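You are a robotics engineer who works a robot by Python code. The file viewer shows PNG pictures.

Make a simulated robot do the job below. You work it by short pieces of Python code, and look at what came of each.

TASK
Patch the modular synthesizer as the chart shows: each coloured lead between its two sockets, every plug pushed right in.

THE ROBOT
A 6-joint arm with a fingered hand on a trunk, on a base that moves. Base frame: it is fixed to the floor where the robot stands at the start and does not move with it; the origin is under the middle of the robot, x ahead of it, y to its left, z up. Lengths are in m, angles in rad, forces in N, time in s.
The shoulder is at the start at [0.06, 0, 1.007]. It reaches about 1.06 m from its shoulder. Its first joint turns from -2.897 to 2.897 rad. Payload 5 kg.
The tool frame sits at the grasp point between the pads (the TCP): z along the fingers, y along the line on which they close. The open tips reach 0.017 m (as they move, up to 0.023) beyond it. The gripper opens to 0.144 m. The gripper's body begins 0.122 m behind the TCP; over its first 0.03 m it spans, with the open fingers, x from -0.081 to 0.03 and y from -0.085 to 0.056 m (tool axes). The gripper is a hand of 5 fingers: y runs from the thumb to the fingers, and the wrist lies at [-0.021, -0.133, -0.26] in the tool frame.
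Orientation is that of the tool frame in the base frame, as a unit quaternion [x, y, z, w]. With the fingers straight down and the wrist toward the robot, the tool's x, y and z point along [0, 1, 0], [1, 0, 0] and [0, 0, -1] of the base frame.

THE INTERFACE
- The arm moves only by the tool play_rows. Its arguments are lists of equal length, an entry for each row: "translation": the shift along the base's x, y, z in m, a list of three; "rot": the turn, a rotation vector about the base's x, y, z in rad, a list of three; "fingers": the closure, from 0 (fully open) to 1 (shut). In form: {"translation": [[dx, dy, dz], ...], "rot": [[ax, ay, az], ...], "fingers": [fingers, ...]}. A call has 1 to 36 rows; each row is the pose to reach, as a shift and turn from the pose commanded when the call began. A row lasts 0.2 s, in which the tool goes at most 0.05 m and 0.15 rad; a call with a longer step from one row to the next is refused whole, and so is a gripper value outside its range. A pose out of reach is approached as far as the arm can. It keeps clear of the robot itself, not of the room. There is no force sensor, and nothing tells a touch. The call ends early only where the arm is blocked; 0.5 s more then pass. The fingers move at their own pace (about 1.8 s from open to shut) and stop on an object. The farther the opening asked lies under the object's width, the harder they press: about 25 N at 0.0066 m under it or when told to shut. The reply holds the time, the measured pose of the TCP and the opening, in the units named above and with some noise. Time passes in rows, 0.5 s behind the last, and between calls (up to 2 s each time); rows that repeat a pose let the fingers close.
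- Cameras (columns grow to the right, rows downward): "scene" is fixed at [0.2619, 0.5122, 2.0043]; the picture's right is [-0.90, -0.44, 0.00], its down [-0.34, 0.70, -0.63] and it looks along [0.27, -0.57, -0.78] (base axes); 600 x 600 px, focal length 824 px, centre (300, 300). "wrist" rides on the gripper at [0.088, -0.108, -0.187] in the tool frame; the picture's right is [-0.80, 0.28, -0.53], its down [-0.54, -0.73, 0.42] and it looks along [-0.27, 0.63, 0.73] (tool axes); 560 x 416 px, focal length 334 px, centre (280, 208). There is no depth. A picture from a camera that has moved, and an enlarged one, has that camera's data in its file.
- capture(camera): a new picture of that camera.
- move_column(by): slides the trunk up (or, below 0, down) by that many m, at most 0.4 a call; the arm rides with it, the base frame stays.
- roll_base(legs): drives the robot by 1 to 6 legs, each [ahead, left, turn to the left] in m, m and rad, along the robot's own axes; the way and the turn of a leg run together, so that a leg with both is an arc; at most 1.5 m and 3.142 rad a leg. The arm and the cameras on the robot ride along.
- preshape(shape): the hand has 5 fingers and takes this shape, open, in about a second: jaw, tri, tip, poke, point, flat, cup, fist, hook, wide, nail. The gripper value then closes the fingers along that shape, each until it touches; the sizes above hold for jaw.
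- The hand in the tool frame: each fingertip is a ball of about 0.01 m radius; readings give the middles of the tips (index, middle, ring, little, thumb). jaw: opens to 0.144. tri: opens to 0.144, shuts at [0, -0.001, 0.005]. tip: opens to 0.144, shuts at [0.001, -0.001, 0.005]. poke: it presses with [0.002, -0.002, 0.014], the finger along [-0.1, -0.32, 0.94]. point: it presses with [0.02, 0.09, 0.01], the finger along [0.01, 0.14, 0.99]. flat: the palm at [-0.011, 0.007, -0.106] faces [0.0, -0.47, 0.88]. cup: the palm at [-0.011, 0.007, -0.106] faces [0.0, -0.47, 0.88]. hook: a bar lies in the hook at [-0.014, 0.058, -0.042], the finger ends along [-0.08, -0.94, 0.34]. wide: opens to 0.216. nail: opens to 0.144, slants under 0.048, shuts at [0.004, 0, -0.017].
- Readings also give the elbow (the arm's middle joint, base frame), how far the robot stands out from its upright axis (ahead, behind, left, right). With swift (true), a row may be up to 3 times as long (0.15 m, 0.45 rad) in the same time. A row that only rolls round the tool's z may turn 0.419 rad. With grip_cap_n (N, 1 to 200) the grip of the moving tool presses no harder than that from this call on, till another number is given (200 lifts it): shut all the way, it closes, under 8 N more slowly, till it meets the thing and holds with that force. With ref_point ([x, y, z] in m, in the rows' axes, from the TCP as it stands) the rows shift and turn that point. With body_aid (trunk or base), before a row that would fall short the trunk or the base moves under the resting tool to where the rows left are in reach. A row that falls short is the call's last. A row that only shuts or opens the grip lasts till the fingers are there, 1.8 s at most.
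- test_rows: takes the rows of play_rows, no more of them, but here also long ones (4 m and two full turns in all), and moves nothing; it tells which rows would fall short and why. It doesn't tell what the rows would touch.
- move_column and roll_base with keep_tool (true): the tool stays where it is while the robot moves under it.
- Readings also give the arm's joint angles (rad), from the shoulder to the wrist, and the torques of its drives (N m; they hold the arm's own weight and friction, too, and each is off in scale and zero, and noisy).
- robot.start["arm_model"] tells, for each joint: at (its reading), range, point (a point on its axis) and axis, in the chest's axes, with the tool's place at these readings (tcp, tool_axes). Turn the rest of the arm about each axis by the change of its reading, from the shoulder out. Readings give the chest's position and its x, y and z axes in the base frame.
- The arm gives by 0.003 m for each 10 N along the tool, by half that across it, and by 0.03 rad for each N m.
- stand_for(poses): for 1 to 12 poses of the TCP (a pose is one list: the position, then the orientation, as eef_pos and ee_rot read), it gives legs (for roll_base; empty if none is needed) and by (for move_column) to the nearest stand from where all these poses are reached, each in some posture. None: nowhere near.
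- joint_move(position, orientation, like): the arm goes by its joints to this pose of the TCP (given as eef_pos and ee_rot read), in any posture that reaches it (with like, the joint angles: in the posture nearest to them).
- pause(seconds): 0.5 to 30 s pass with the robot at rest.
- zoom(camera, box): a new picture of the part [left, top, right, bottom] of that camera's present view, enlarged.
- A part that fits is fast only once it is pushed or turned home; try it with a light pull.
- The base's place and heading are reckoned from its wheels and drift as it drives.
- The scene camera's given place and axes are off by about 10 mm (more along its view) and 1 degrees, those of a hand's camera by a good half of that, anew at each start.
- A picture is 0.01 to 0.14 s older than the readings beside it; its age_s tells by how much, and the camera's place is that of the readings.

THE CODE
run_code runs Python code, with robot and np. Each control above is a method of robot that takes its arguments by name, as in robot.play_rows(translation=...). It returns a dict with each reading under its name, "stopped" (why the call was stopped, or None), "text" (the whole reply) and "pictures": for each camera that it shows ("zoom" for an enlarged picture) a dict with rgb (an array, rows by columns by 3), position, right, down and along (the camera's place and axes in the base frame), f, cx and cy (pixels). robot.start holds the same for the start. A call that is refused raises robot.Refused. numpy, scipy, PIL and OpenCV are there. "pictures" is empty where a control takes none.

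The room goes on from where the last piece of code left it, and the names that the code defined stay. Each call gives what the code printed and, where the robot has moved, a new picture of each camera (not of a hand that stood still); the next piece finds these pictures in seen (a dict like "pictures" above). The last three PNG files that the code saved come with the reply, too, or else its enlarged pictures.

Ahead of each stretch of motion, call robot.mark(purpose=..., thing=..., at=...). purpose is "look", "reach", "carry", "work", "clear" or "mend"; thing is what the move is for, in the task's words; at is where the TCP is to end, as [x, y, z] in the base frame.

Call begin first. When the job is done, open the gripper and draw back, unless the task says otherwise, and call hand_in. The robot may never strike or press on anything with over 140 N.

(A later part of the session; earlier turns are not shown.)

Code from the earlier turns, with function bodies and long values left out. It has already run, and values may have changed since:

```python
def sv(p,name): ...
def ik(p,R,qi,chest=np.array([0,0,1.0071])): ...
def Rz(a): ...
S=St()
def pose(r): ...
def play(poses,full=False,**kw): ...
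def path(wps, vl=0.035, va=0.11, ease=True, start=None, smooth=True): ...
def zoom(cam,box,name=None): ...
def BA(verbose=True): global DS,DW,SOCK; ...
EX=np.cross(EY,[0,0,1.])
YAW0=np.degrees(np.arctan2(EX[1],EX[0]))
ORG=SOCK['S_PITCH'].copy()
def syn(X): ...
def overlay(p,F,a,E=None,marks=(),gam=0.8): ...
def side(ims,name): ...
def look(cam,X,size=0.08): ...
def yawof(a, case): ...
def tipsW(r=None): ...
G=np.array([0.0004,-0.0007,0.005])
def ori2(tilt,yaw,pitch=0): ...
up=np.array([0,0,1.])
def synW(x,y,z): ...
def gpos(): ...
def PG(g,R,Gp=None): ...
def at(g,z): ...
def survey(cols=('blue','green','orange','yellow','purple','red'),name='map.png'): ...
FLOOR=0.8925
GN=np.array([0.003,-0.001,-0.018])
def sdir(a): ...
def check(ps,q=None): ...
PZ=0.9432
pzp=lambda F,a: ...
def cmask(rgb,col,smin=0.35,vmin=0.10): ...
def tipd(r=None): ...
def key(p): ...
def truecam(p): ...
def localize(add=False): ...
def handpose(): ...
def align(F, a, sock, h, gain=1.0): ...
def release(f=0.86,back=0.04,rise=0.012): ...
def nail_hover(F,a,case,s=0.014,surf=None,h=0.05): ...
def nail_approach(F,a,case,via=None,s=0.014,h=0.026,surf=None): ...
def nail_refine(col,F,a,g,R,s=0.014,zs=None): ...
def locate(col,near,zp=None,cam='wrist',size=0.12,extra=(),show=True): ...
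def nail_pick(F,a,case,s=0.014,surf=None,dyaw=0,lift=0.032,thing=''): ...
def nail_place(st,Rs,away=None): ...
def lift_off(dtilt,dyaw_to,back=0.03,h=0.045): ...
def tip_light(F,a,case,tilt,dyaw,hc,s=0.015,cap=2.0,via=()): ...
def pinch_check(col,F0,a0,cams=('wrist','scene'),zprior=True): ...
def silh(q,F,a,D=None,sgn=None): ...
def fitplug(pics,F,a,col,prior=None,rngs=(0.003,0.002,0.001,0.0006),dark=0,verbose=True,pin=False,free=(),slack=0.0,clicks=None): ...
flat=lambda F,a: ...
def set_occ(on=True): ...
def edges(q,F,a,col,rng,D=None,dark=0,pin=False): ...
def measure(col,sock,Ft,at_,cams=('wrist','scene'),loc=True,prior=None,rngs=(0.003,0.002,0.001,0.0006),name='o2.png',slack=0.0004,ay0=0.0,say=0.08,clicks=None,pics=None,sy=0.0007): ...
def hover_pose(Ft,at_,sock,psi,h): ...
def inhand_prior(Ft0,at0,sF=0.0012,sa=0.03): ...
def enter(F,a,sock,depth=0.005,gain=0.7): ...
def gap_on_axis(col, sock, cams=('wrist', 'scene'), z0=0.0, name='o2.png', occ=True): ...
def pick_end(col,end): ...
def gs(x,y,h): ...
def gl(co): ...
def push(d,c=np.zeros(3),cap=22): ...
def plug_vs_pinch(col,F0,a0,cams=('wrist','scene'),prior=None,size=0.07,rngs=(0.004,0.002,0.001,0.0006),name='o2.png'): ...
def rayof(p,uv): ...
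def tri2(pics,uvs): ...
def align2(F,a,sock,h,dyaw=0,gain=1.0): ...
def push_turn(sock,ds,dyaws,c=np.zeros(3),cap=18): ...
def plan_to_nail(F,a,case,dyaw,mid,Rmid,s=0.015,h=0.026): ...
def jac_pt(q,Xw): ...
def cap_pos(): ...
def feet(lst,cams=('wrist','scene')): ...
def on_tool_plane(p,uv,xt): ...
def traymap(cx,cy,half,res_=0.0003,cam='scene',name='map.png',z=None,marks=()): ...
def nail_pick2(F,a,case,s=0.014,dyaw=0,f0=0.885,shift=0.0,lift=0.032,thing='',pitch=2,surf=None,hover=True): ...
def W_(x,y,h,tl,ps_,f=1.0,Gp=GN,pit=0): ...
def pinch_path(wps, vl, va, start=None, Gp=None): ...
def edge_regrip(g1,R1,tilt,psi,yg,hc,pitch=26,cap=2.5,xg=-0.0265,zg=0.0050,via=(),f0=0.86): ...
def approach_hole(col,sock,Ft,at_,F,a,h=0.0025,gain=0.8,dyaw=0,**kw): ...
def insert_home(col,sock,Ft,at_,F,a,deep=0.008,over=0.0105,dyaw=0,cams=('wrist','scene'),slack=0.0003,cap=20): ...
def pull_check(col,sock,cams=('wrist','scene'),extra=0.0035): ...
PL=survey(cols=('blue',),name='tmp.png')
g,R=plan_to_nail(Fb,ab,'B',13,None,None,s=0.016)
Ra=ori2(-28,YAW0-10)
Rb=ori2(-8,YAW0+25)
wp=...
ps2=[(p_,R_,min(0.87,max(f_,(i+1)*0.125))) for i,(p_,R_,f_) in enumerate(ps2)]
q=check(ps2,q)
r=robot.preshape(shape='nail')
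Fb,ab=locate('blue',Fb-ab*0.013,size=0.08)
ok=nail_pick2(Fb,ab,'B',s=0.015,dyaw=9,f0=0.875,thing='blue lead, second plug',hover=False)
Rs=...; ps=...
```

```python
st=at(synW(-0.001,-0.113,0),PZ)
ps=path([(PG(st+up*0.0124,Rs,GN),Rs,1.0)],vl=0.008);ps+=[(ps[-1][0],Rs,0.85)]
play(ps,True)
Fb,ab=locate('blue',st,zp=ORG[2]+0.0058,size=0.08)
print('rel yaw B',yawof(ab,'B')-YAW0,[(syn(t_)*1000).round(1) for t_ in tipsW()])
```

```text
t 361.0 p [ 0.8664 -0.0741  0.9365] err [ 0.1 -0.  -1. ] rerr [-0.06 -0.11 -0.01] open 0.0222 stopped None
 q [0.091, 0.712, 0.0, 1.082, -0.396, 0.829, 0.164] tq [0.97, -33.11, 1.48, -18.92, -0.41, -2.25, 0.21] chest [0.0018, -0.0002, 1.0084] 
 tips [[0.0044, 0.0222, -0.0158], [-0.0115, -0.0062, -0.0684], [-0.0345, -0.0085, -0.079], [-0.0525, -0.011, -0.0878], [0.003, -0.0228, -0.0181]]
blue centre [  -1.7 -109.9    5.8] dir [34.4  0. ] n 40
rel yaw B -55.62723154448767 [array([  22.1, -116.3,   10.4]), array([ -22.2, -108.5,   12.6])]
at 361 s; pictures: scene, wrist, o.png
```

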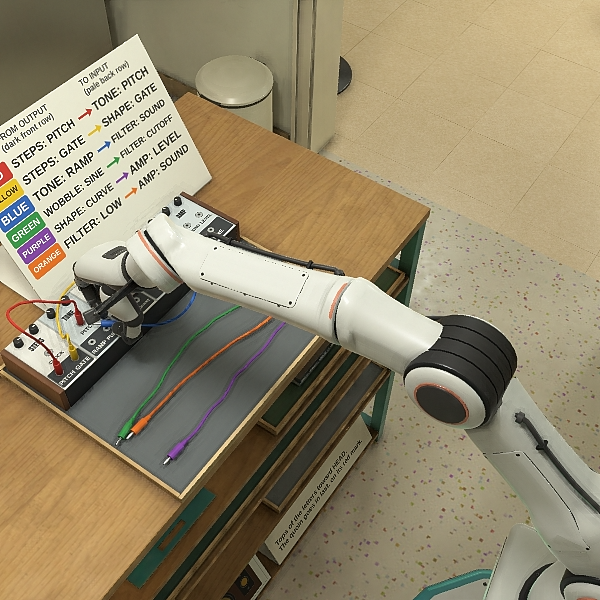

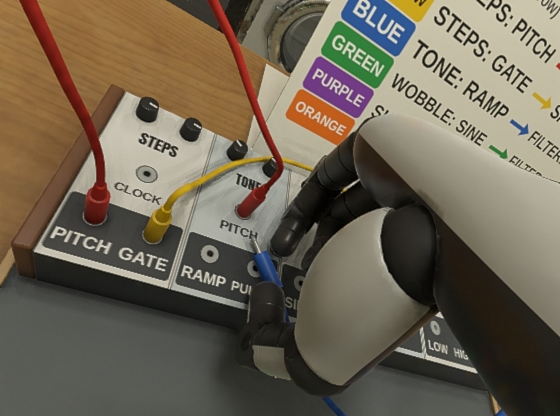

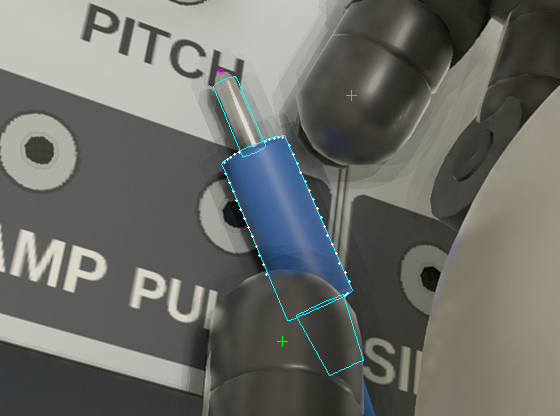

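```python
lift_off(-12,YAW0-28)
r=robot.preshape(shape='tip');S.f=0.0;S.last=r
Fb,ab=locate('blue',Fb-ab*0.013,zp=ORG[2]+0.0058,size=0.1)
print('rel yaw B',yawof(ab,'B')-YAW0)
q=np.array(S.last['joint angles'])
for tl in (-10,-20,-30,-40):
    print(tl,[float(round(ik(PG(at(Fb,PZ+0.011),ori2(tl,YAW0+ps_,2)),ori2(tl,YAW0+ps_,2),q)[0][5],2)) for ps_ in (-10,-20,-30,-40,-50,-60,-70)])
```

```text
rows 6 ikerr 0.0 max step [0.   0.05 0.   0.06 0.03 0.02 0.13] min|q6| 0.82 end [ 0.08  0.55  0.    1.25 -0.49  0.82  0.56]
t 362.8 p [ 0.8367 -0.0695  0.9814] err [ 0.1  0.2 -1.1] rerr [-0.03  0.01  0.06] open 0.0237 stopped None
blue centre [  -3.6 -108.6    5.5] dir [34.7  0.3] n 56
rel yaw B -55.26798171473892
-10 [0.77, 0.78, 0.86, 0.99, 1.16, 1.36, 1.6]
-20 [0.7, 0.62, 0.62, 0.71, 0.85, 1.04, 1.24]
-30 [0.69, 0.52, 0.41, 0.43, 0.57, 0.75, 0.97]
-40 [0.74, 0.51, 0.29, 0.17, 0.3, 0.52, 0.75]
at 364 s; pictures: scene, wrist, o.png
```

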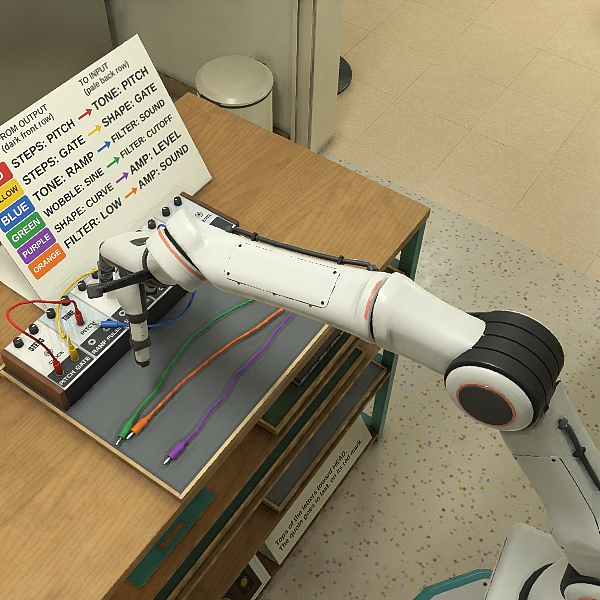

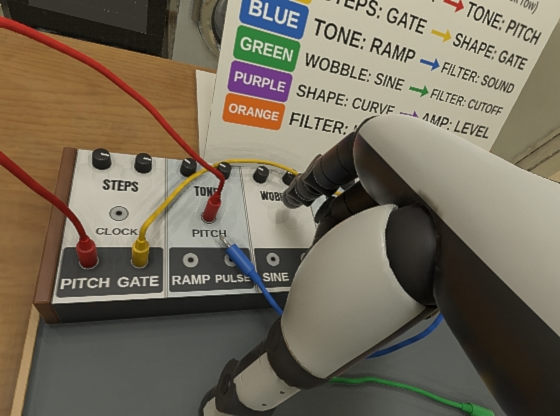

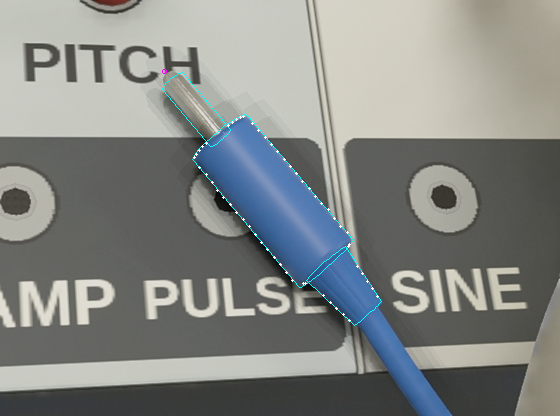

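```python
def tip_light(F,a,case,tilt,dyaw,hc,s=0.015,cap=2.0,via=(),f0=0.86):
    a=np.array([a[0],a[1],0]);a/=np.linalg.norm(a)
    R=ori2(tilt,yawof(a,case)+dyaw,2);g=at(F-a*s,PZ+hc)
    robot.mark(purpose='reach',thing='plug on the panel edge',at=PG(g,R).tolist())
    ps=path(list(via)+[(PG(g+up*0.030,R),R,f0),(PG(g+up*0.014,R),R,f0)],vl=0.010,va=0.10)
    ps=[(p,R_,min(f0,max(f,S.f+(i+1)*0.15))) for i,(p,R_,f) in enumerate(ps)]
    check(ps);play(ps,True)
    return g,R
g,R=tip_light(Fb,ab,'B',-24,10,0.012,s=0.015)
F2,a2=locate('blue',g,zp=ORG[2]+0.0058,size=0.07)
print([(syn(t)*1000).round(1) for t in tipsW()],(syn(F2-a2*0.015)*1000).round(1),(syn(g)*1000).round(1),tipd())
```

```text
rows 8 ikerr 0.0 max step [0.01 0.01 0.   0.03 0.06 0.03 0.16] min|q6| 0.67 end [ 0.05  0.54  0.    1.35 -0.71  0.67  1.21]
t 366.1 p [ 0.8614 -0.0693  0.9741] err [0.7 0.5 0.5] rerr [-0.06  0.06  0.4 ] open 0.0305 stopped None
 q [0.049, 0.534, 0.0, 1.361, -0.714, 0.661, 1.208] tq [1.27, -28.97, 1.36, -19.16, -0.93, -2.07, 0.11] chest [0.0016, -0.0002, 1.0084] 
 tips [[0.0007, 0.0224, 0.0053], [-0.0119, -0.0053, -0.0664], [-0.0347, -0.01, -0.0784], [-0.0521, -0.012, -0.0878], [0.0002, -0.0254, 0.0043]]
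blue centre [  -1.4 -107.2    5.8] dir [34.5  0.1] n 38
[array([  12. , -125.1,   28.2]), array([-22.5, -92. ,  27.2])] [  -3.  -108.4    5.8] [  -5.3 -109.7   13.1] 0.04781307352597195
at 366 s; pictures: scene, wrist, o.png
```

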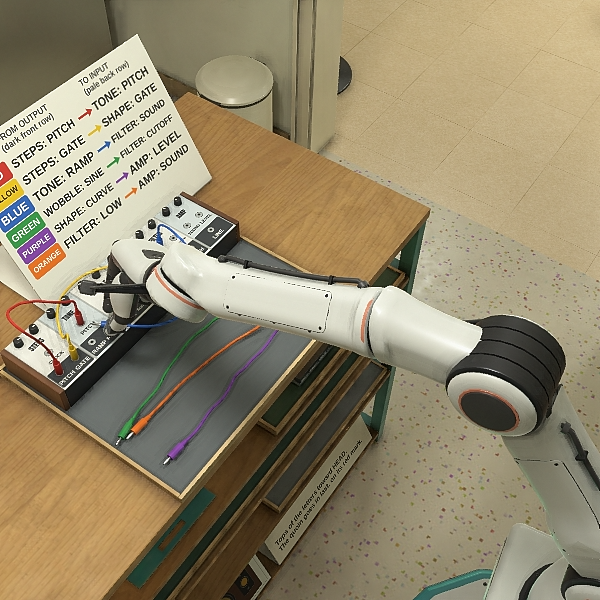

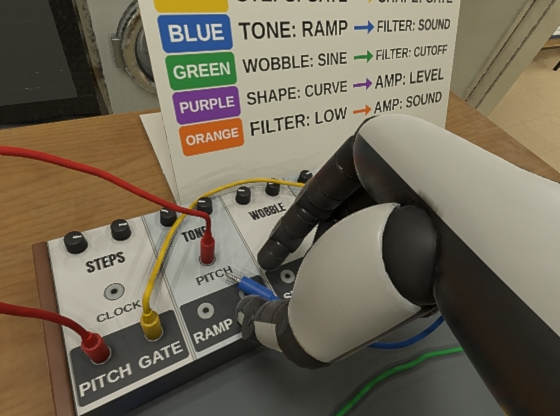

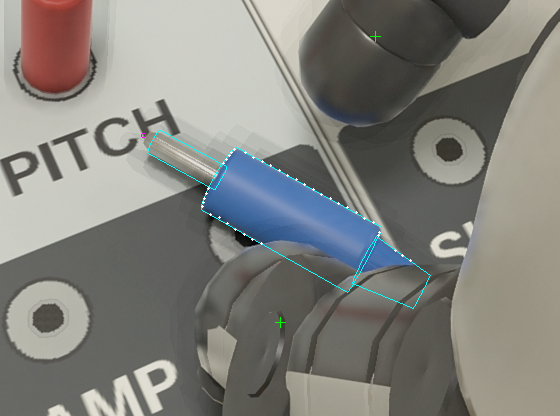

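```python
def edge_regrip(g1,R1,tilt,psi,yg,hc,pitch=26,cap=2.5,xg=-0.0265,zg=0.0050,via=(),f0=0.86,tilt2=None):
    ps=path([(PG(g1+up*0.006,R1),R1,f0),(PG(g1,R1),R1,f0)],vl=0.007)
    ps+=[(PG(g1,R1),R1,0.98)]
    play(ps,grip_cap_n=cap)
    wa=zoom('wrist',[225,235,305,325]);print('light',tipd())
    R2=ori2(tilt if tilt2 is None else tilt2,YAW0+psi,3);g2=at(synW(xg+0.0015,yg,0),PZ+hc)
    R3=ori2(tilt,YAW0+psi,pitch);g3=at(synW(xg,yg,0),PZ+zg)
    robot.mark(purpose='work',thing='slide the plug to the panel edge for a centred grip',at=PG(g3,R3).tolist())
    ps=pinch_path([(at(synW(x,y,0),PZ+hc),ori2(tl,YAW0+p_,2),0.98) for x,y,tl,p_ in via]+[(g2,R2,0.98)],0.008,0.10)
    ps2=[(p,R,0.95) for p,R,f in pinch_path([(g3,R3,0.95)],0.02,0.10,start=ps[-1])]
    check(ps+ps2);play(ps)
    wb=zoom('wrist',[225,235,305,325]);print('at edge',tipd())
    if tipd()<0.0215:
        side([overlay(i,None,None,gam=0.7) for i in (wa,wb)],'o.png');return g3,R3
    play(ps2,True)
    wc=zoom('wrist',[225,235,305,325])
    side([overlay(i,None,None,None,[(tipsW()[0]+tipsW()[1])/2] if i is wc else [],gam=0.7).crop((60,0,460,416)) for i in (wa,wb,wc)],'o.png')
    print('tips',[(syn(t)*1000).round(1) for t in tipsW()],'cam h over tray',round((cap_pos()[2]-FLOOR)*1000))
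    return g3,R3
g3,R3=edge_regrip(g+at(ab,0)*0.002,R,-46,-12,-0.110,0.0125,pitch=26,zg=0.0053,via=[(-0.014,-0.109,-28,-24)],tilt2=-39)
sv(look('scene',g3,0.09),'o2.png')
```

```text
t 368.5 p [ 0.8645 -0.0688  0.9608] err [2.  0.1 1.2] rerr [-0.11 -0.08  0.27] open 0.0041 stopped None
light 0.022322410264126943
rows 16 ikerr 0.0 max step [0.04 0.02 0.   0.06 0.31 0.07 0.34] min|q6| 0.44 end [ 0.35  0.58  0.    1.7   1.89  0.84 -1.9 ]
t 370.8 p [ 0.8428 -0.0687  0.9614] err [0.8 0.1 2. ] rerr [ 0.08 -0.01 -0.31] open 0.0043 stopped None
at edge 0.02218422863207103
t 372.6 p [ 0.8405 -0.0692  0.9531] err [ 1.3 -0.7  1.4] rerr [-0.12 -0.32 -0.27] open 0.0085 stopped None
 q [0.347, 0.576, 0.0, 1.71, 1.904, 0.841, -1.916] tq [1.4, -24.64, 1.38, -13.95, 0.31, 1.87, -0.16] chest [0.0013, -0.0005, 1.0084] 
 tips [[0.001, 0.0134, 0.0048], [-0.0121, -0.0054, -0.0741], [-0.0354, -0.0079, -0.0844], [-0.0521, -0.0097, -0.0922], [-0.0006, -0.0142, 0.004]]
tips [array([ -12.9, -112.9,   14.6]), array([ -37.2, -109.3,    1.8])] cam h over tray 186
at 373 s; pictures: scene, wrist, o.png, o2.png
```

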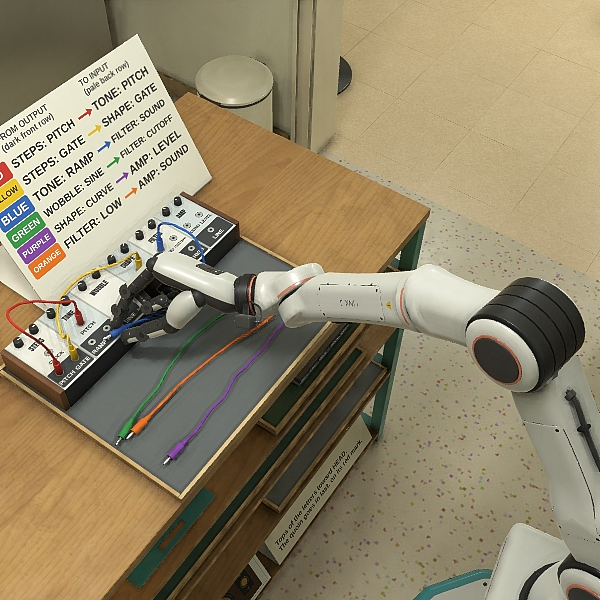

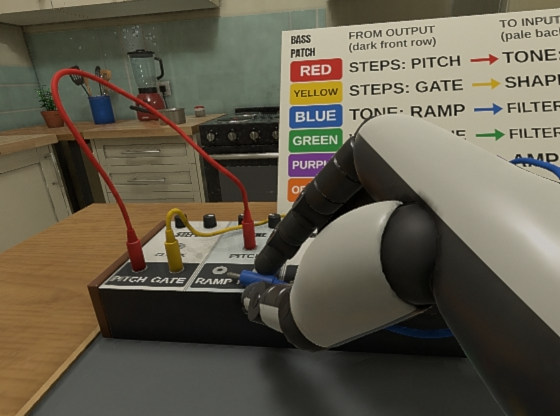

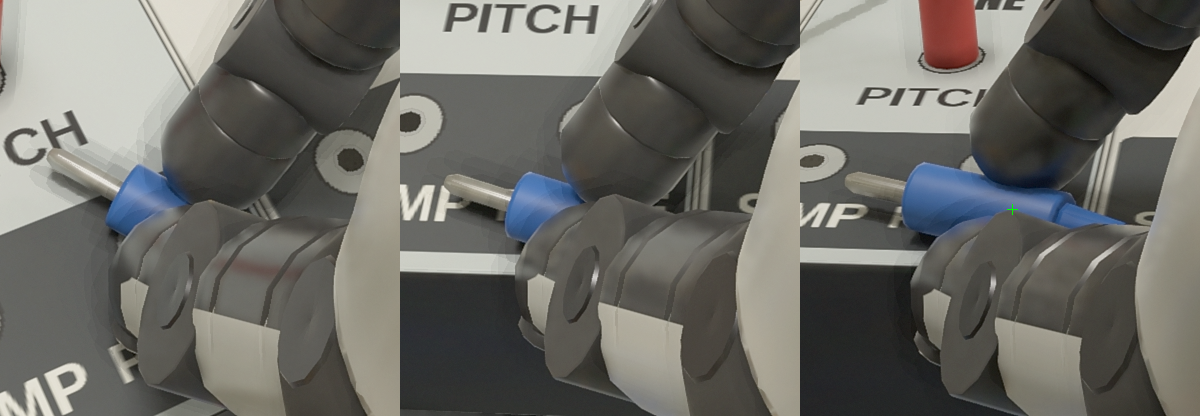

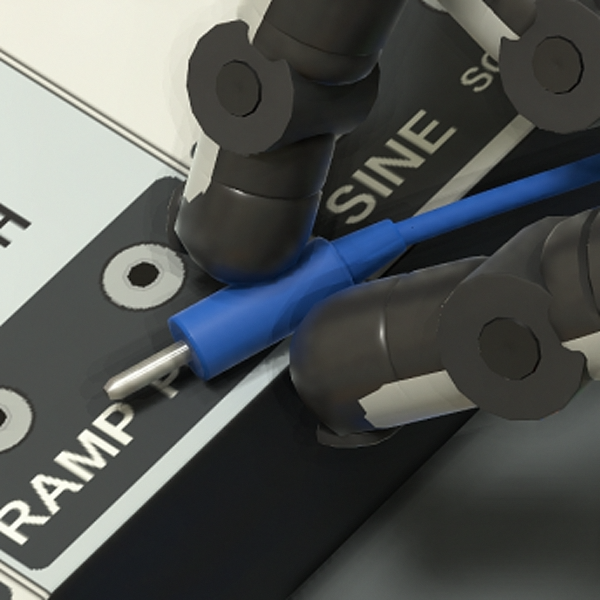

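```python
localize()
a0=Rz(YAW0+70)@np.array([1.,0,0]);F0=at(g3+a0*0.016,ORG[2]+0.0057)
F,a_,off=plug_vs_pinch('blue',F0,a0,rngs=(0.005,0.003,0.002,0.001,0.0006))
print((syn(F-a_*0.016)*1000).round(1))
```

```text
sockets seen ['RAMP']
n [28, 37] pinch from front 17.7 offset tool [-2.   0.6  1.8] syn [ 1.7 -0.5 -2.1] a_t [0.6721 0.0811 0.736 ] dir [72.9  0.6]
[ -22.9 -109.4    5.7]
at 373 s; pictures: o2.png
```

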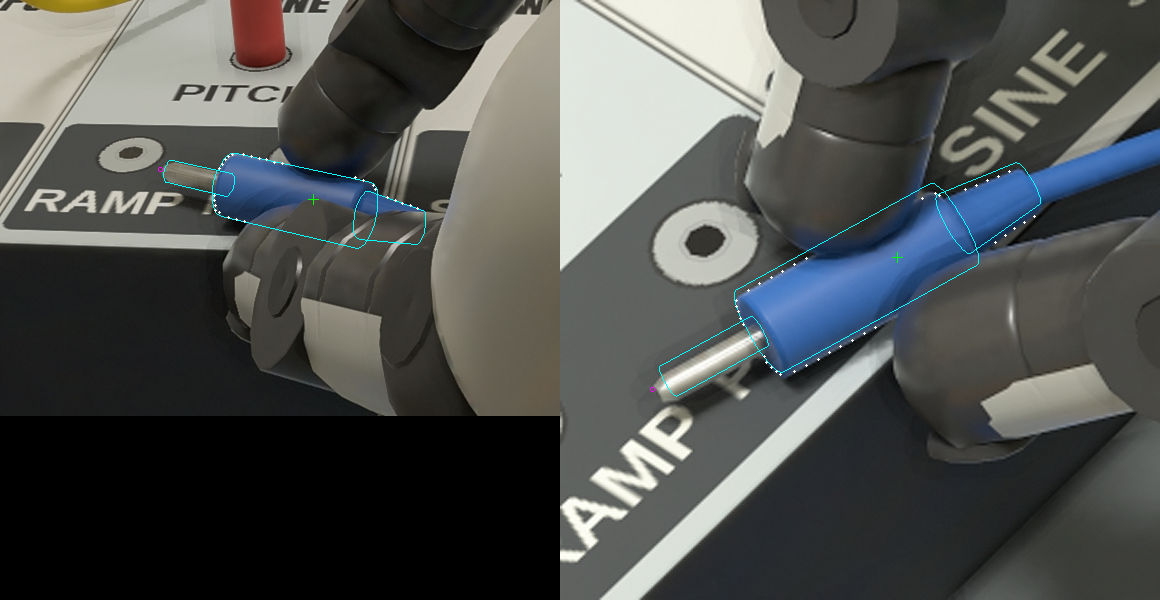

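```python
R4=ori2(-46,YAW0-12,33);g4=at(synW(-0.0275,-0.110,0),PZ+0.0042)
ps=pinch_path([(g4,R4,0.95)],0.02,0.07);ps=[(p_,R_,0.95) for p_,R_,f_ in ps][-3:]
play(ps,True);print([(syn(t)*1000).round(1) for t in tipsW()])
play([(S.p,S.R,1.0)],True,grip_cap_n=10)
robot.mark(purpose='carry',thing='blue lead, second plug to TONE: RAMP',at=PG(SOCK['RAMP']+up*0.018,ori2(44,YAW0+12)).tolist())
Rm=ori2(-32,YAW0-6,14)
play(pinch_path([(g4+up*0.012-EX*0.002,ori2(-42,YAW0-10,27),1.0),(synW(-0.036,-0.102,0.036),Rm,1.0)],0.012,0.11),True,grip_cap_n=14)
print(tipd())
at0=np.array([0.69,0.02,0.72]);at0/=np.linalg.norm(at0);Ft0=G+at0*0.0177
Ft,at_,F,a_=measure('blue',None,Ft0,at0,prior=inhand_prior(Ft0,at0,sF=0.003,sa=0.1),slack=0.0008,say=0.2,sy=0.002,rngs=(0.004,0.003,0.002,0.001,0.0006))
```

```text
t 373.7 p [ 0.8394 -0.0705  0.9525] err [ 1.6 -2.3  2. ] rerr [ 0.11 -0.12 -0.08] open 0.0087 stopped None
 q [0.349, 0.597, 0.0, 1.751, 2.009, 0.97, -2.161] tq [1.62, -24.05, 1.48, -13.52, 0.29, 1.84, -0.19] chest [0.0011, -0.0005, 1.0084] 
 tips [[0.0004, 0.0146, 0.0062], [-0.0121, -0.0054, -0.0741], [-0.0353, -0.0092, -0.0833], [-0.0512, -0.0105, -0.093], [0.0014, -0.0134, 0.0042]]
[array([ -12.5, -114. ,   15. ]), array([ -36.7, -109.5,    1.5])]
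t 374.4 p [ 0.8397 -0.0706  0.9525] err [ 1.9 -2.4  2. ] rerr [-0.01  0.01 -0.08] open 0.0091 stopped None
 q [0.349, 0.599, 0.0, 1.751, 2.007, 0.97, -2.159] tq [1.36, -24.42, 1.4, -12.8, 0.3, 1.77, -0.24] chest [0.0012, -0.0005, 1.0084] 
 tips [[0.0021, 0.0145, 0.0059], [-0.0117, -0.0041, -0.0778], [-0.035, -0.0074, -0.0884], [-0.0517, -0.0085, -0.097], [0.0016, -0.0113, 0.0032]]
t 376.1 p [ 0.832  -0.0591  0.9796] err [ 0.  -0.4 -2.6] rerr [-0.03 -0.03  0.03] open 0.0083 stopped None
 q [0.288, 0.48, 0.0, 1.562, 1.162, 0.562, -1.08] tq [0.99, -28.88, 1.44, -18.1, 0.98, 0.46, 0.09] chest [0.0014, -0.0004, 1.0084] 
 tips [[0.0016, 0.0124, 0.0046], [-0.0125, -0.0027, -0.0832], [-0.0359, -0.0061, -0.0926], [-0.0517, -0.0082, -0.1003], [-0.0003, -0.012, 0.0029]]
0.024532835139869175
sockets seen ['RAMP']
blue F [ 0.8396 -0.0416  0.967 ] a [ 0.3087  0.8985 -0.3121] n [26, 30] mad 0.21 sd mm [0.77 0.09 0.86] deg [0.1 0.1] {} [[-0.6  0.3 -0.7]]
tool F [ 0.0091 -0.0001  0.021 ] a [ 0.633  -0.0011  0.7742] in-hand angle 50.7 pinch from front 17.9 offset [-2.6  0.6  2.2]
at 376 s; pictures: scene, wrist, o2.png
```

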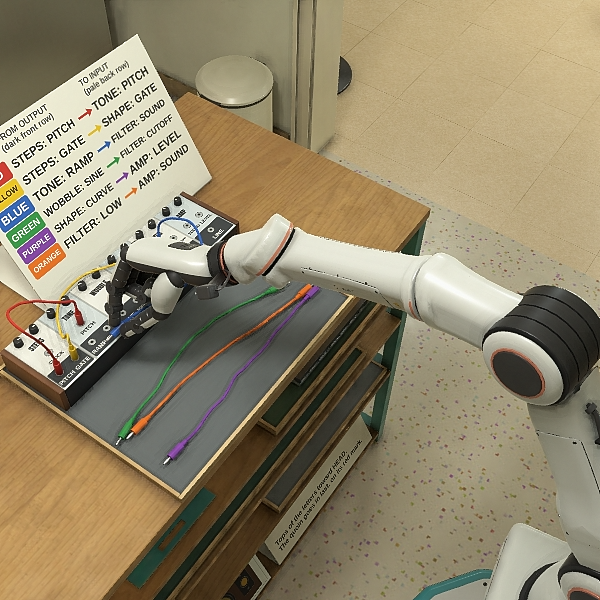

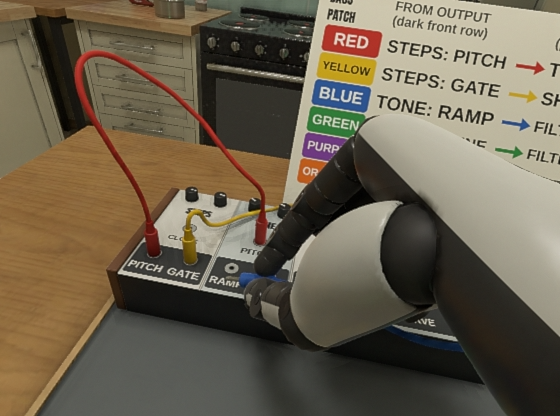

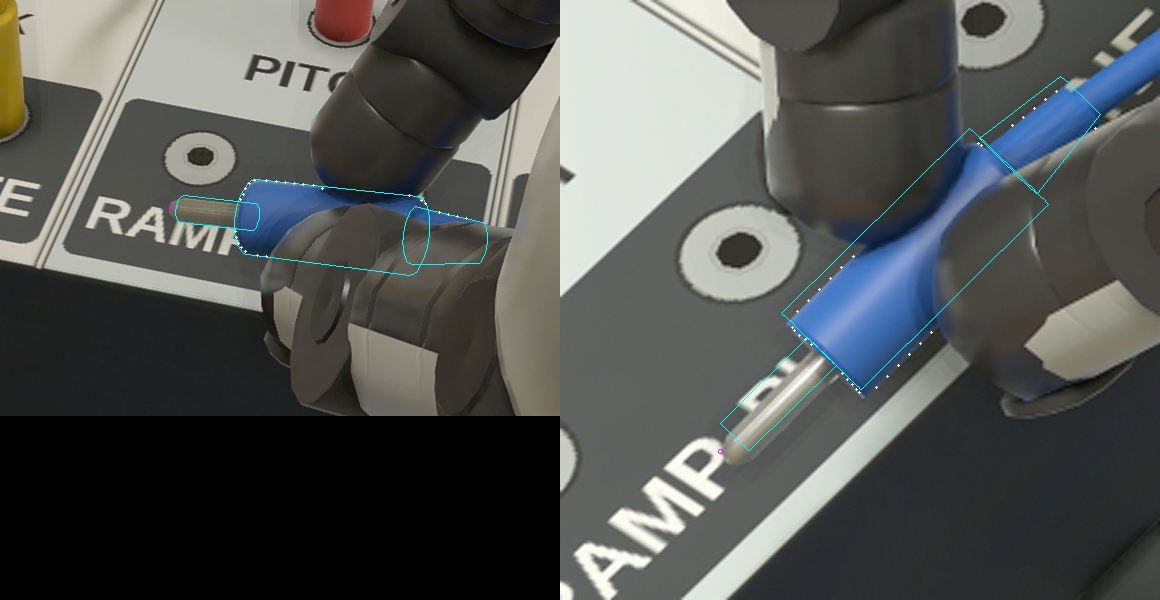

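```python
Ph,Rh=hover_pose(Ft,at_,'RAMP',18,0.008)
gh=Ph+Rh@G
ps=pinch_path([(synW(-0.045,-0.085,0.050),ori2(5,YAW0+6,6),1.0),(synW(-0.035,-0.073,0.050),Rh,1.0),(gh+up*0.003,Rh,1.0)],0.014,0.11)+[(Ph,Rh,1.0)];check(ps)
play(ps,True);print(tipd())
Ft1,at1,F,a_=measure('blue','RAMP',Ft,at_,prior=inhand_prior(Ft,at_,sF=0.0015,sa=0.04),slack=0.0008,say=0.2,sy=0.002)
```

```text
rows 18 ikerr 0.0 max step [0.04 0.04 0.   0.06 0.26 0.06 0.19] min|q6| 0.5 end [-0.15  0.69  0.    1.11 -1.05  0.87 -0.03]
t 380.2 p [ 0.8732 -0.0223  0.9861] err [0.8 0.8 0. ] rerr [-0.07 -0.05  0.22] open 0.0 stopped None
 q [-0.152, 0.682, 0.0, 1.117, -1.047, 0.864, -0.031] tq [0.81, -31.56, 1.61, -18.11, -1.2, -1.7, 0.35] chest [0.0016, 0.0002, 1.0084] 
 tips [[0.0035, 0.0053, 0.0056], [-0.0125, -0.0027, -0.0832], [-0.0359, -0.0061, -0.0926], [-0.0518, -0.0072, -0.0998], [0.0002, -0.0089, 0.0041]]
0.014655374440798162
sockets seen ['RAMP', 'PULSE', 'SINE', 'SQUARE', 'CURVE']
dv mrad/mm [-0.4  0.7 -0.2  0.4 -0.2 -0.3] rms 0.16
blue F [ 0.874  -0.0285  0.9648] a [ 0.001  -0.0018 -1.    ] n [0, 0] mad 0.0 sd mm [1.62 5.01 1.48] deg [10.  11.4] {} [[0. 0. 0.]]
tool F [ 0.0091 -0.0003  0.021 ] a [ 0.6331 -0.0012  0.7741] in-hand angle 50.7 pinch from front 17.9 offset [-2.6  0.4  2.2]
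tip-socket mm (syn) [0.5  0.91 8.69] tilt deg [ 0.1 -0.1]
at 380 s; pictures: scene, wrist, o2.png
```

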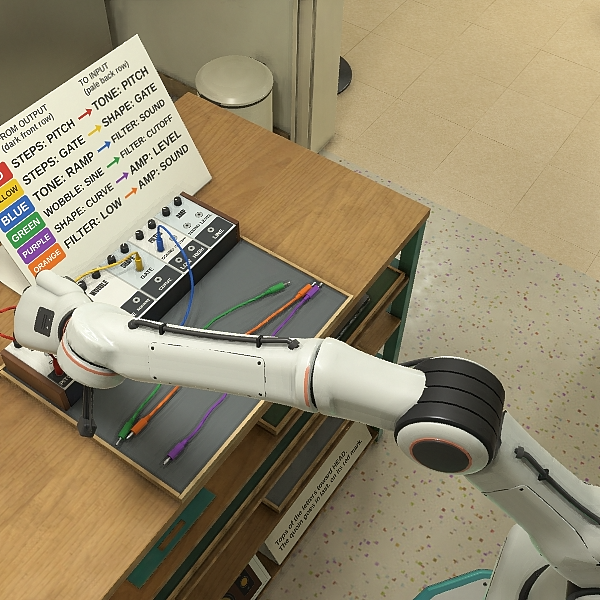

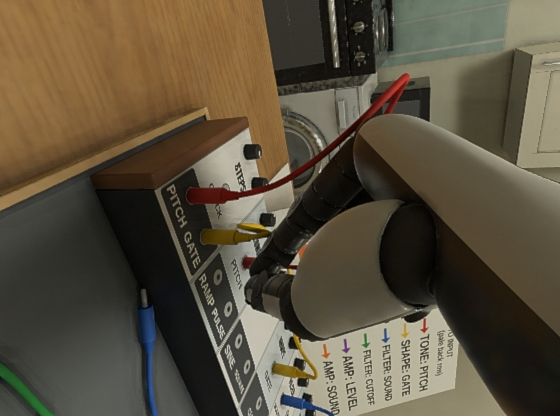

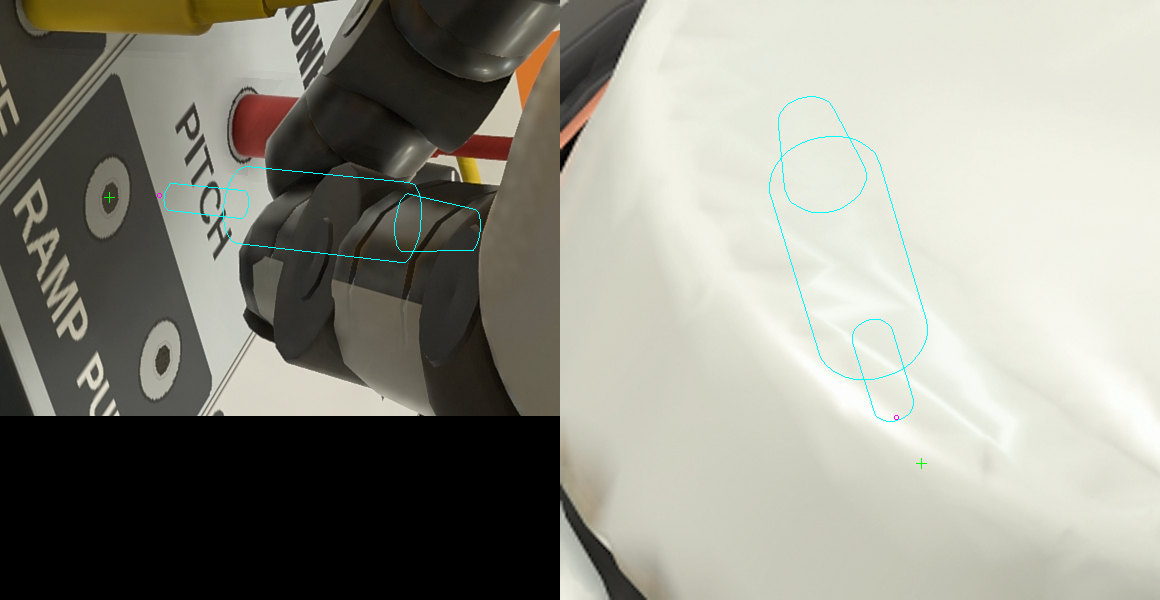

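```python
Fb,ab=locate('blue',gs(-0.055,-0.08,0),size=0.14)
w=zoom('wrist',[0,150,360,416]);overlay(w,None,None,gam=0.6).resize((1120,832)).save('a.png')
```

```text
blue centre [-39.7 -86.9 -44.5] dir [69.6  0.2] n 51
at 380 s; pictures: o.png, a.png
```

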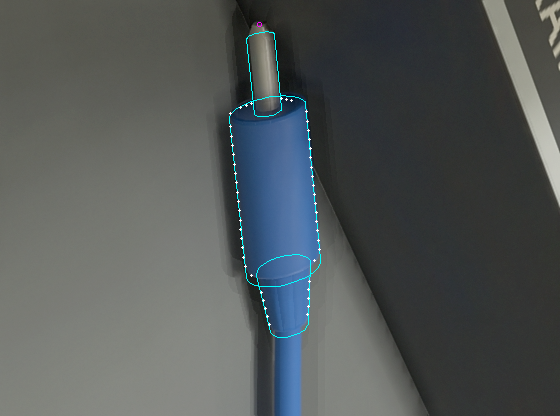

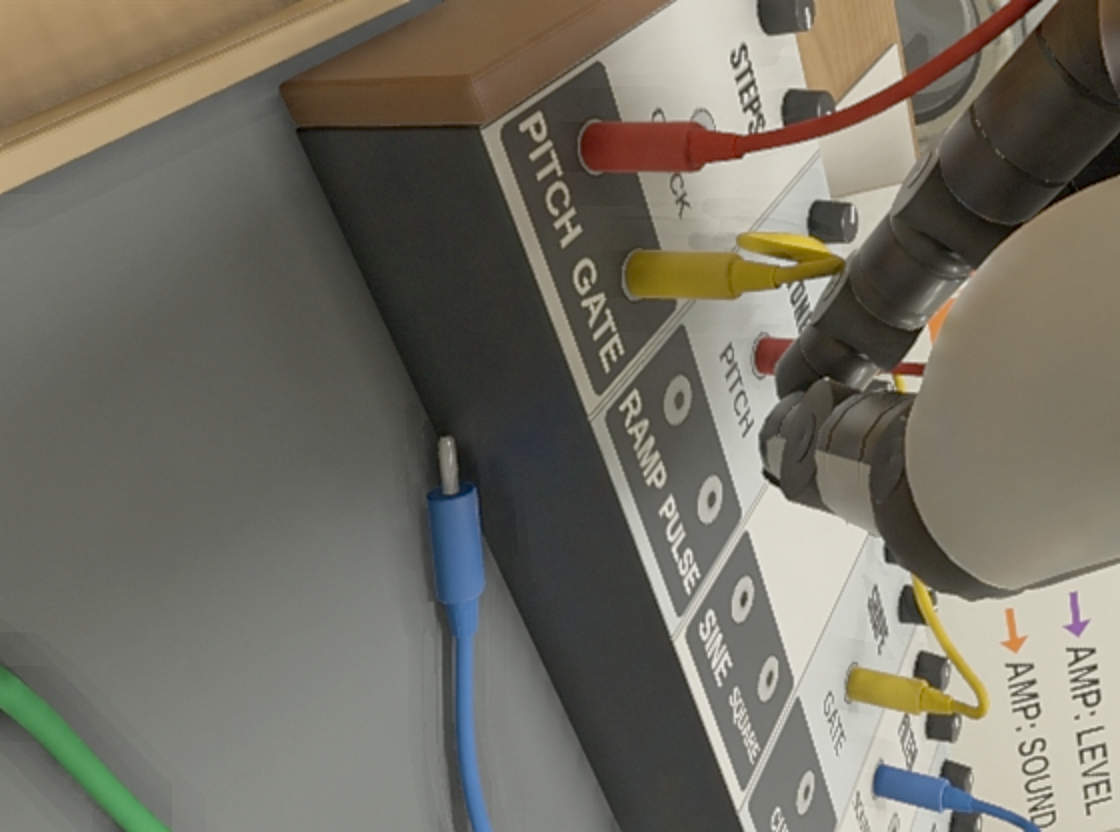

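```python
Ra=ori2(-14,YAW0-55,6)
robot.mark(purpose='mend',thing='blue lead: draw its fallen plug off the wall',at=PG(gs(-0.062,-0.135,0.012),Ra).tolist())
ps=pinch_path([(synW(-0.055,-0.078,0.050),ori2(30,YAW0+10,0),0.9),(synW(-0.08,-0.10,0.030),ori2(5,YAW0-22,3),0.87),(gs(-0.075,-0.130,0.045),Ra,0.86)],0.018,0.12);check(ps)
play(ps,True);print([(syn(t)*1000).round(1) for t in tipsW()])
traymap(-0.07,-0.15,0.11,cam='wrist',marks=tipsW(),z=FLOOR+0.002)
```

```text
rows 17 ikerr 0.0 max step [0.02 0.05 0.   0.05 0.05 0.02 0.16] min|q6| 0.86 end [-0.04  0.46  0.    1.53 -1.11  0.92  1.49]
t 384.1 p [ 0.7904 -0.0778  0.9427] err [1.4 1.  0.4] rerr [ 0.07 -0.05  0.06] open 0.0216 stopped None
 q [-0.044, 0.463, 0.0, 1.529, -1.108, 0.922, 1.496] tq [0.8, -26.77, 1.52, -17.7, -1.52, -0.92, 0.11] chest [0.0015, -0.0, 1.0084] 
 tips [[0.0007, 0.0189, 0.0047], [-0.0115, -0.0048, -0.0656], [-0.0359, -0.0095, -0.0784], [-0.0521, -0.0122, -0.0877], [0.0, -0.0224, 0.0037]]
[array([ -62.4, -144.6,   -1.8]), array([ -86.8, -111.5,   -5.3])]
at 384 s; pictures: scene, wrist, map.png
```

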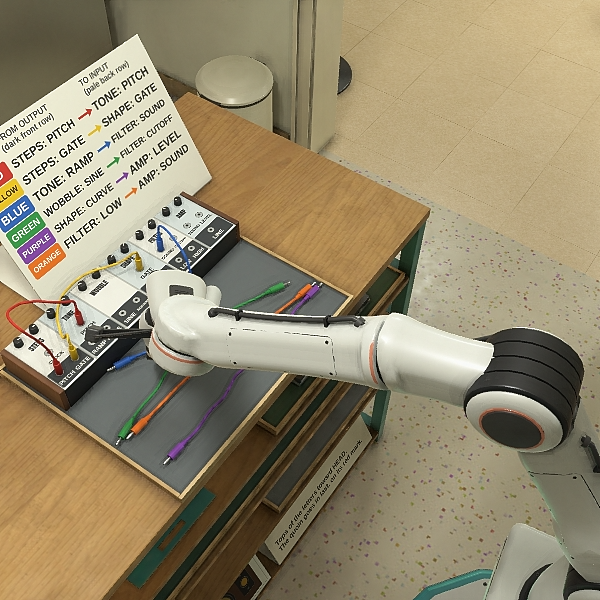

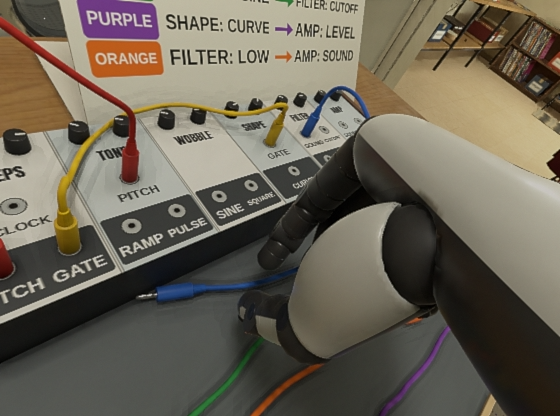

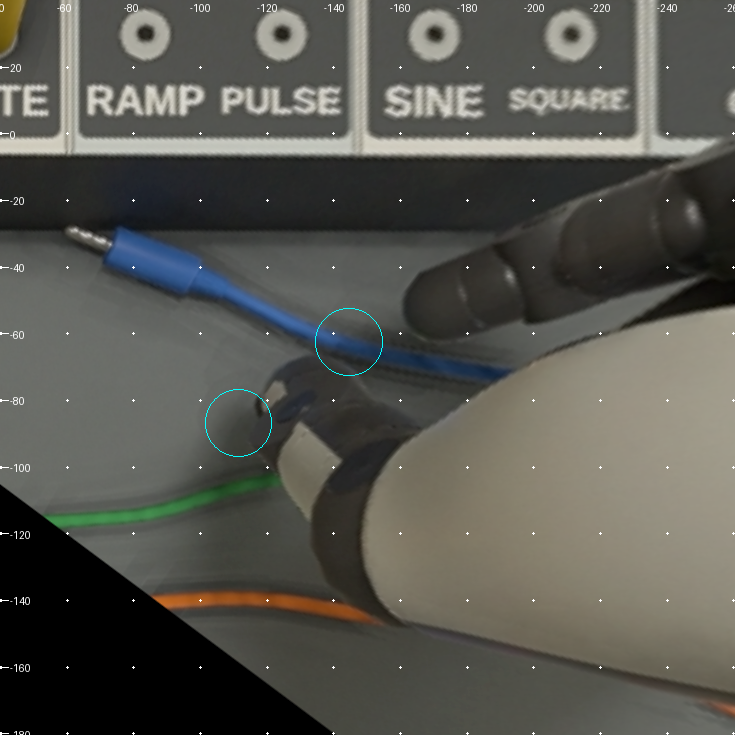

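```python
Rb=ori2(-19,YAW0-60,-6);GI=np.array([0.0007,0.0200,0.0055])
ps=pinch_path([(gs(-0.053,-0.147,0.026),Rb,0.86),(gs(-0.0505,-0.148,0.0118),Rb,0.86),(gs(-0.069,-0.137,0.0112),Rb,0.86),(gs(-0.090,-0.126,0.0112),Rb,0.86)],0.009,0.1,Gp=GI);check(ps)
play(ps,True);print([(syn(t)*1000).round(1) for t in tipsW()])
Fb,ab=locate('blue',gs(-0.07,-0.095,0),size=0.12)
```

```text
rows 12 ikerr 0.0 max step [0.03 0.02 0.   0.03 0.11 0.02 0.04] min|q6| 0.84 end [-0.01  0.44  0.    1.6  -0.85  0.84  1.51]
t 387.0 p [ 0.7677 -0.0536  0.9116] err [1.  1.  0.9] rerr [-0.31 -0.04  0.02] open 0.0186 stopped None
 q [-0.014, 0.433, 0.0, 1.602, -0.86, 0.845, 1.515] tq [0.41, -24.46, 1.51, -15.53, -0.8, -0.8, 0.05] chest [0.0013, -0.0002, 1.0084] 
 tips [[0.0007, 0.02, 0.0057], [-0.0125, -0.0041, -0.0668], [-0.0359, -0.0095, -0.0784], [-0.0521, -0.0122, -0.0877], [0.0001, -0.0211, 0.0046]]
[array([ -89.1, -124.8,  -37.7]), array([-110.3,  -89.9,  -32.7])]
blue centre [-55.7 -78.7 -44.1] dir [42.6 -0.3] n 56
at 387 s; pictures: scene, wrist, o.png
```

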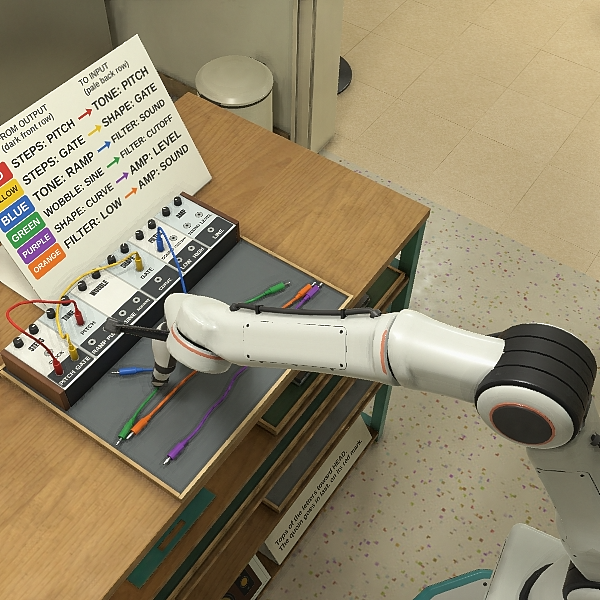

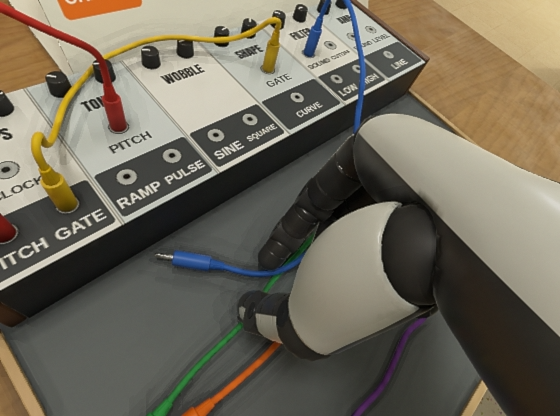

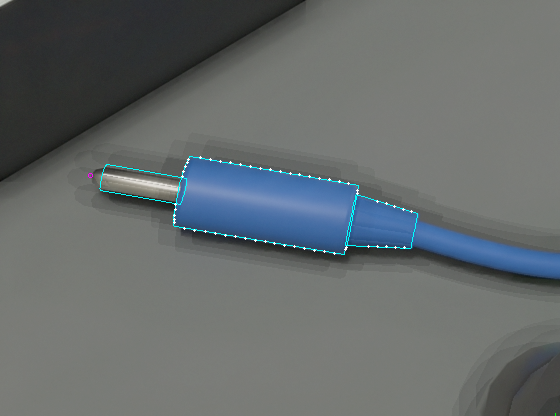

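```python
Rc=ori2(-19,YAW0-55,0);gq=at(Fb-ab*0.018,FLOOR+0.0125)
ps=pinch_path([(gs(-0.080,-0.098,0.0145),ori2(-19,YAW0-57,-3),0.86),(gq,Rc,0.86)],0.010,0.1);check(ps)
play(ps,True);print([(syn(t)*1000).round(1) for t in tipsW()])
Fb,ab=locate('blue',Fb-ab*0.013,size=0.09);print('pinch on axis',round(((Fb-gq)@ab)*1000,1),'side',round(np.cross(ab,at(Fb-gq,0))[2]*1000,1))
```

```text
rows 7 ikerr 0.0 max step [0.01 0.02 0.   0.02 0.03 0.01 0.01] min|q6| 0.83 end [-0.06  0.53  0.    1.49 -0.98  0.83  1.55]
t 389.1 p [ 0.811  -0.0342  0.9095] err [-0.3  0.  -0.1] rerr [-0.02  0.19 -0.14] open 0.0226 stopped None
 q [-0.066, 0.529, 0.0, 1.494, -0.983, 0.834, 1.555] tq [0.84, -25.52, 1.57, -16.56, -1.12, -1.21, 0.21] chest [0.0011, -0.0, 1.0084] 
 tips [[0.0007, 0.0202, 0.0051], [-0.0125, -0.0041, -0.0668], [-0.0359, -0.0095, -0.0784], [-0.0521, -0.0122, -0.0877], [-0.0016, -0.0206, 0.003]]
[array([-47.5, -99.1, -37.2]), array([-73.2, -67.2, -36. ])]
blue centre [-53.4 -72.9 -44.5] dir [62.3  0.1] n 50
pinch on axis 23.8 side -1.1
at 389 s; pictures: scene, wrist, o.png
```

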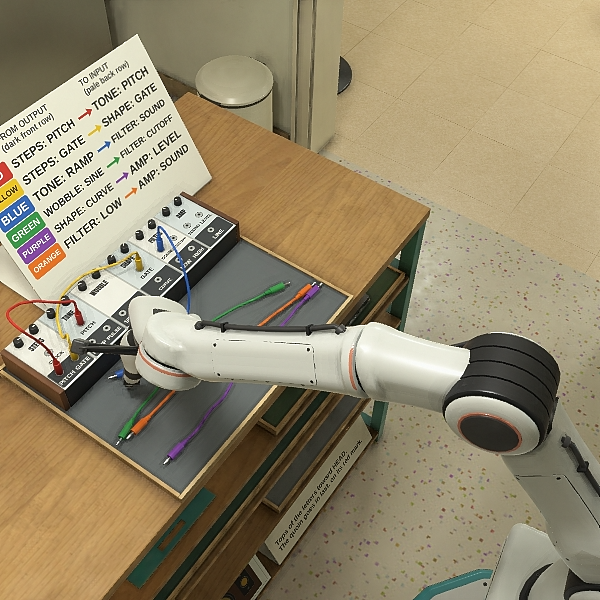

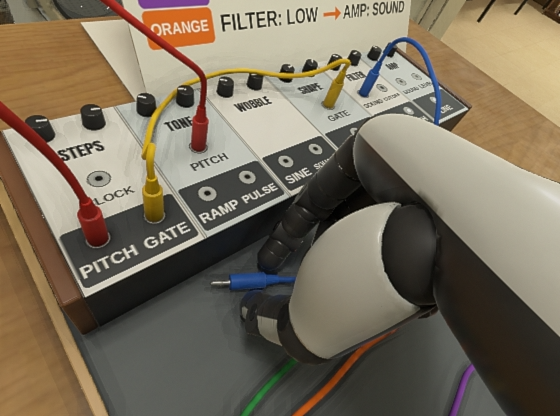

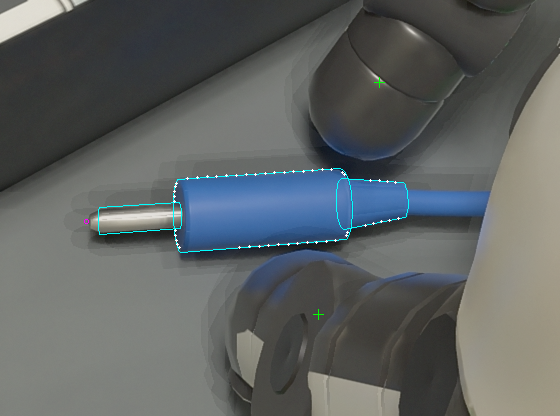

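```python
Rd=ori2(-19,YAW0-48,1);g1=at(Fb-ab*0.017,FLOOR+0.0120)-EX*0.001
ps=[(PG(g1*0.5+gq*0.5,Rc),Rc,0.89),(PG(g1,Rd),Rd,0.92),(PG(g1,Rd),Rd,0.98)]
play(ps,True,grip_cap_n=2.5);print(tipd())
Re=ori2(-8,YAW0-32,2);g2=gs(-0.101,-0.074,0.0113)
ps=pinch_path([(g2,Re,0.98)],0.009,0.08);ps+=[(ps[-1][0],Re,0.80)]
play(ps,True);print([(syn(t)*1000).round(1) for t in tipsW()])
Fb,ab=locate('blue',g2,size=0.09)
traymap(-0.10,-0.06,0.09,cam='wrist',marks=tipsW(),z=FLOOR+0.003)
```

```text
t 392.6 p [ 0.816  -0.0265  0.9105] err [0.6 2.8 1.4] rerr [-0.11  0.01  0.25] open 0.0085 stopped None
 q [-0.051, 0.513, 0.0, 1.525, -0.939, 0.716, 1.477] tq [1.79, -25.76, 1.42, -15.99, -1.16, -1.1, 0.08] chest [0.0011, 0.0001, 1.0084] 
 tips [[0.0021, 0.0112, 0.0044], [-0.0117, -0.0051, -0.074], [-0.0348, -0.0082, -0.0852], [-0.0525, -0.0103, -0.093], [-0.0001, -0.0143, 0.004]]
0.02559785147234041
t 395.4 p [ 0.7745 -0.0207  0.9114] err [ 2.  -0.8  2.7] rerr [-0.14 -0.11 -0.  ] open 0.0315 stopped None
 q [-0.049, 0.433, 0.0, 1.607, -0.85, 0.696, 1.082] tq [-0.76, -22.79, 1.46, -13.56, -0.15, -0.23, -0.07] chest [0.0015, -0.0003, 1.0084] 
 tips [[-0.0005, 0.0249, 0.0064], [-0.0124, -0.0059, -0.0681], [-0.0351, -0.0109, -0.0791], [-0.0523, -0.011, -0.0895], [-0.0007, -0.0253, 0.0029]]
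[array([-77.5, -88.7, -36.2]), array([-120.5,  -62.7,  -34.7])]
blue centre [-92.1 -71.7 -44.5] dir [80.2  0.3] n 56
at 395 s; pictures: scene, wrist, o.png, map.png
```

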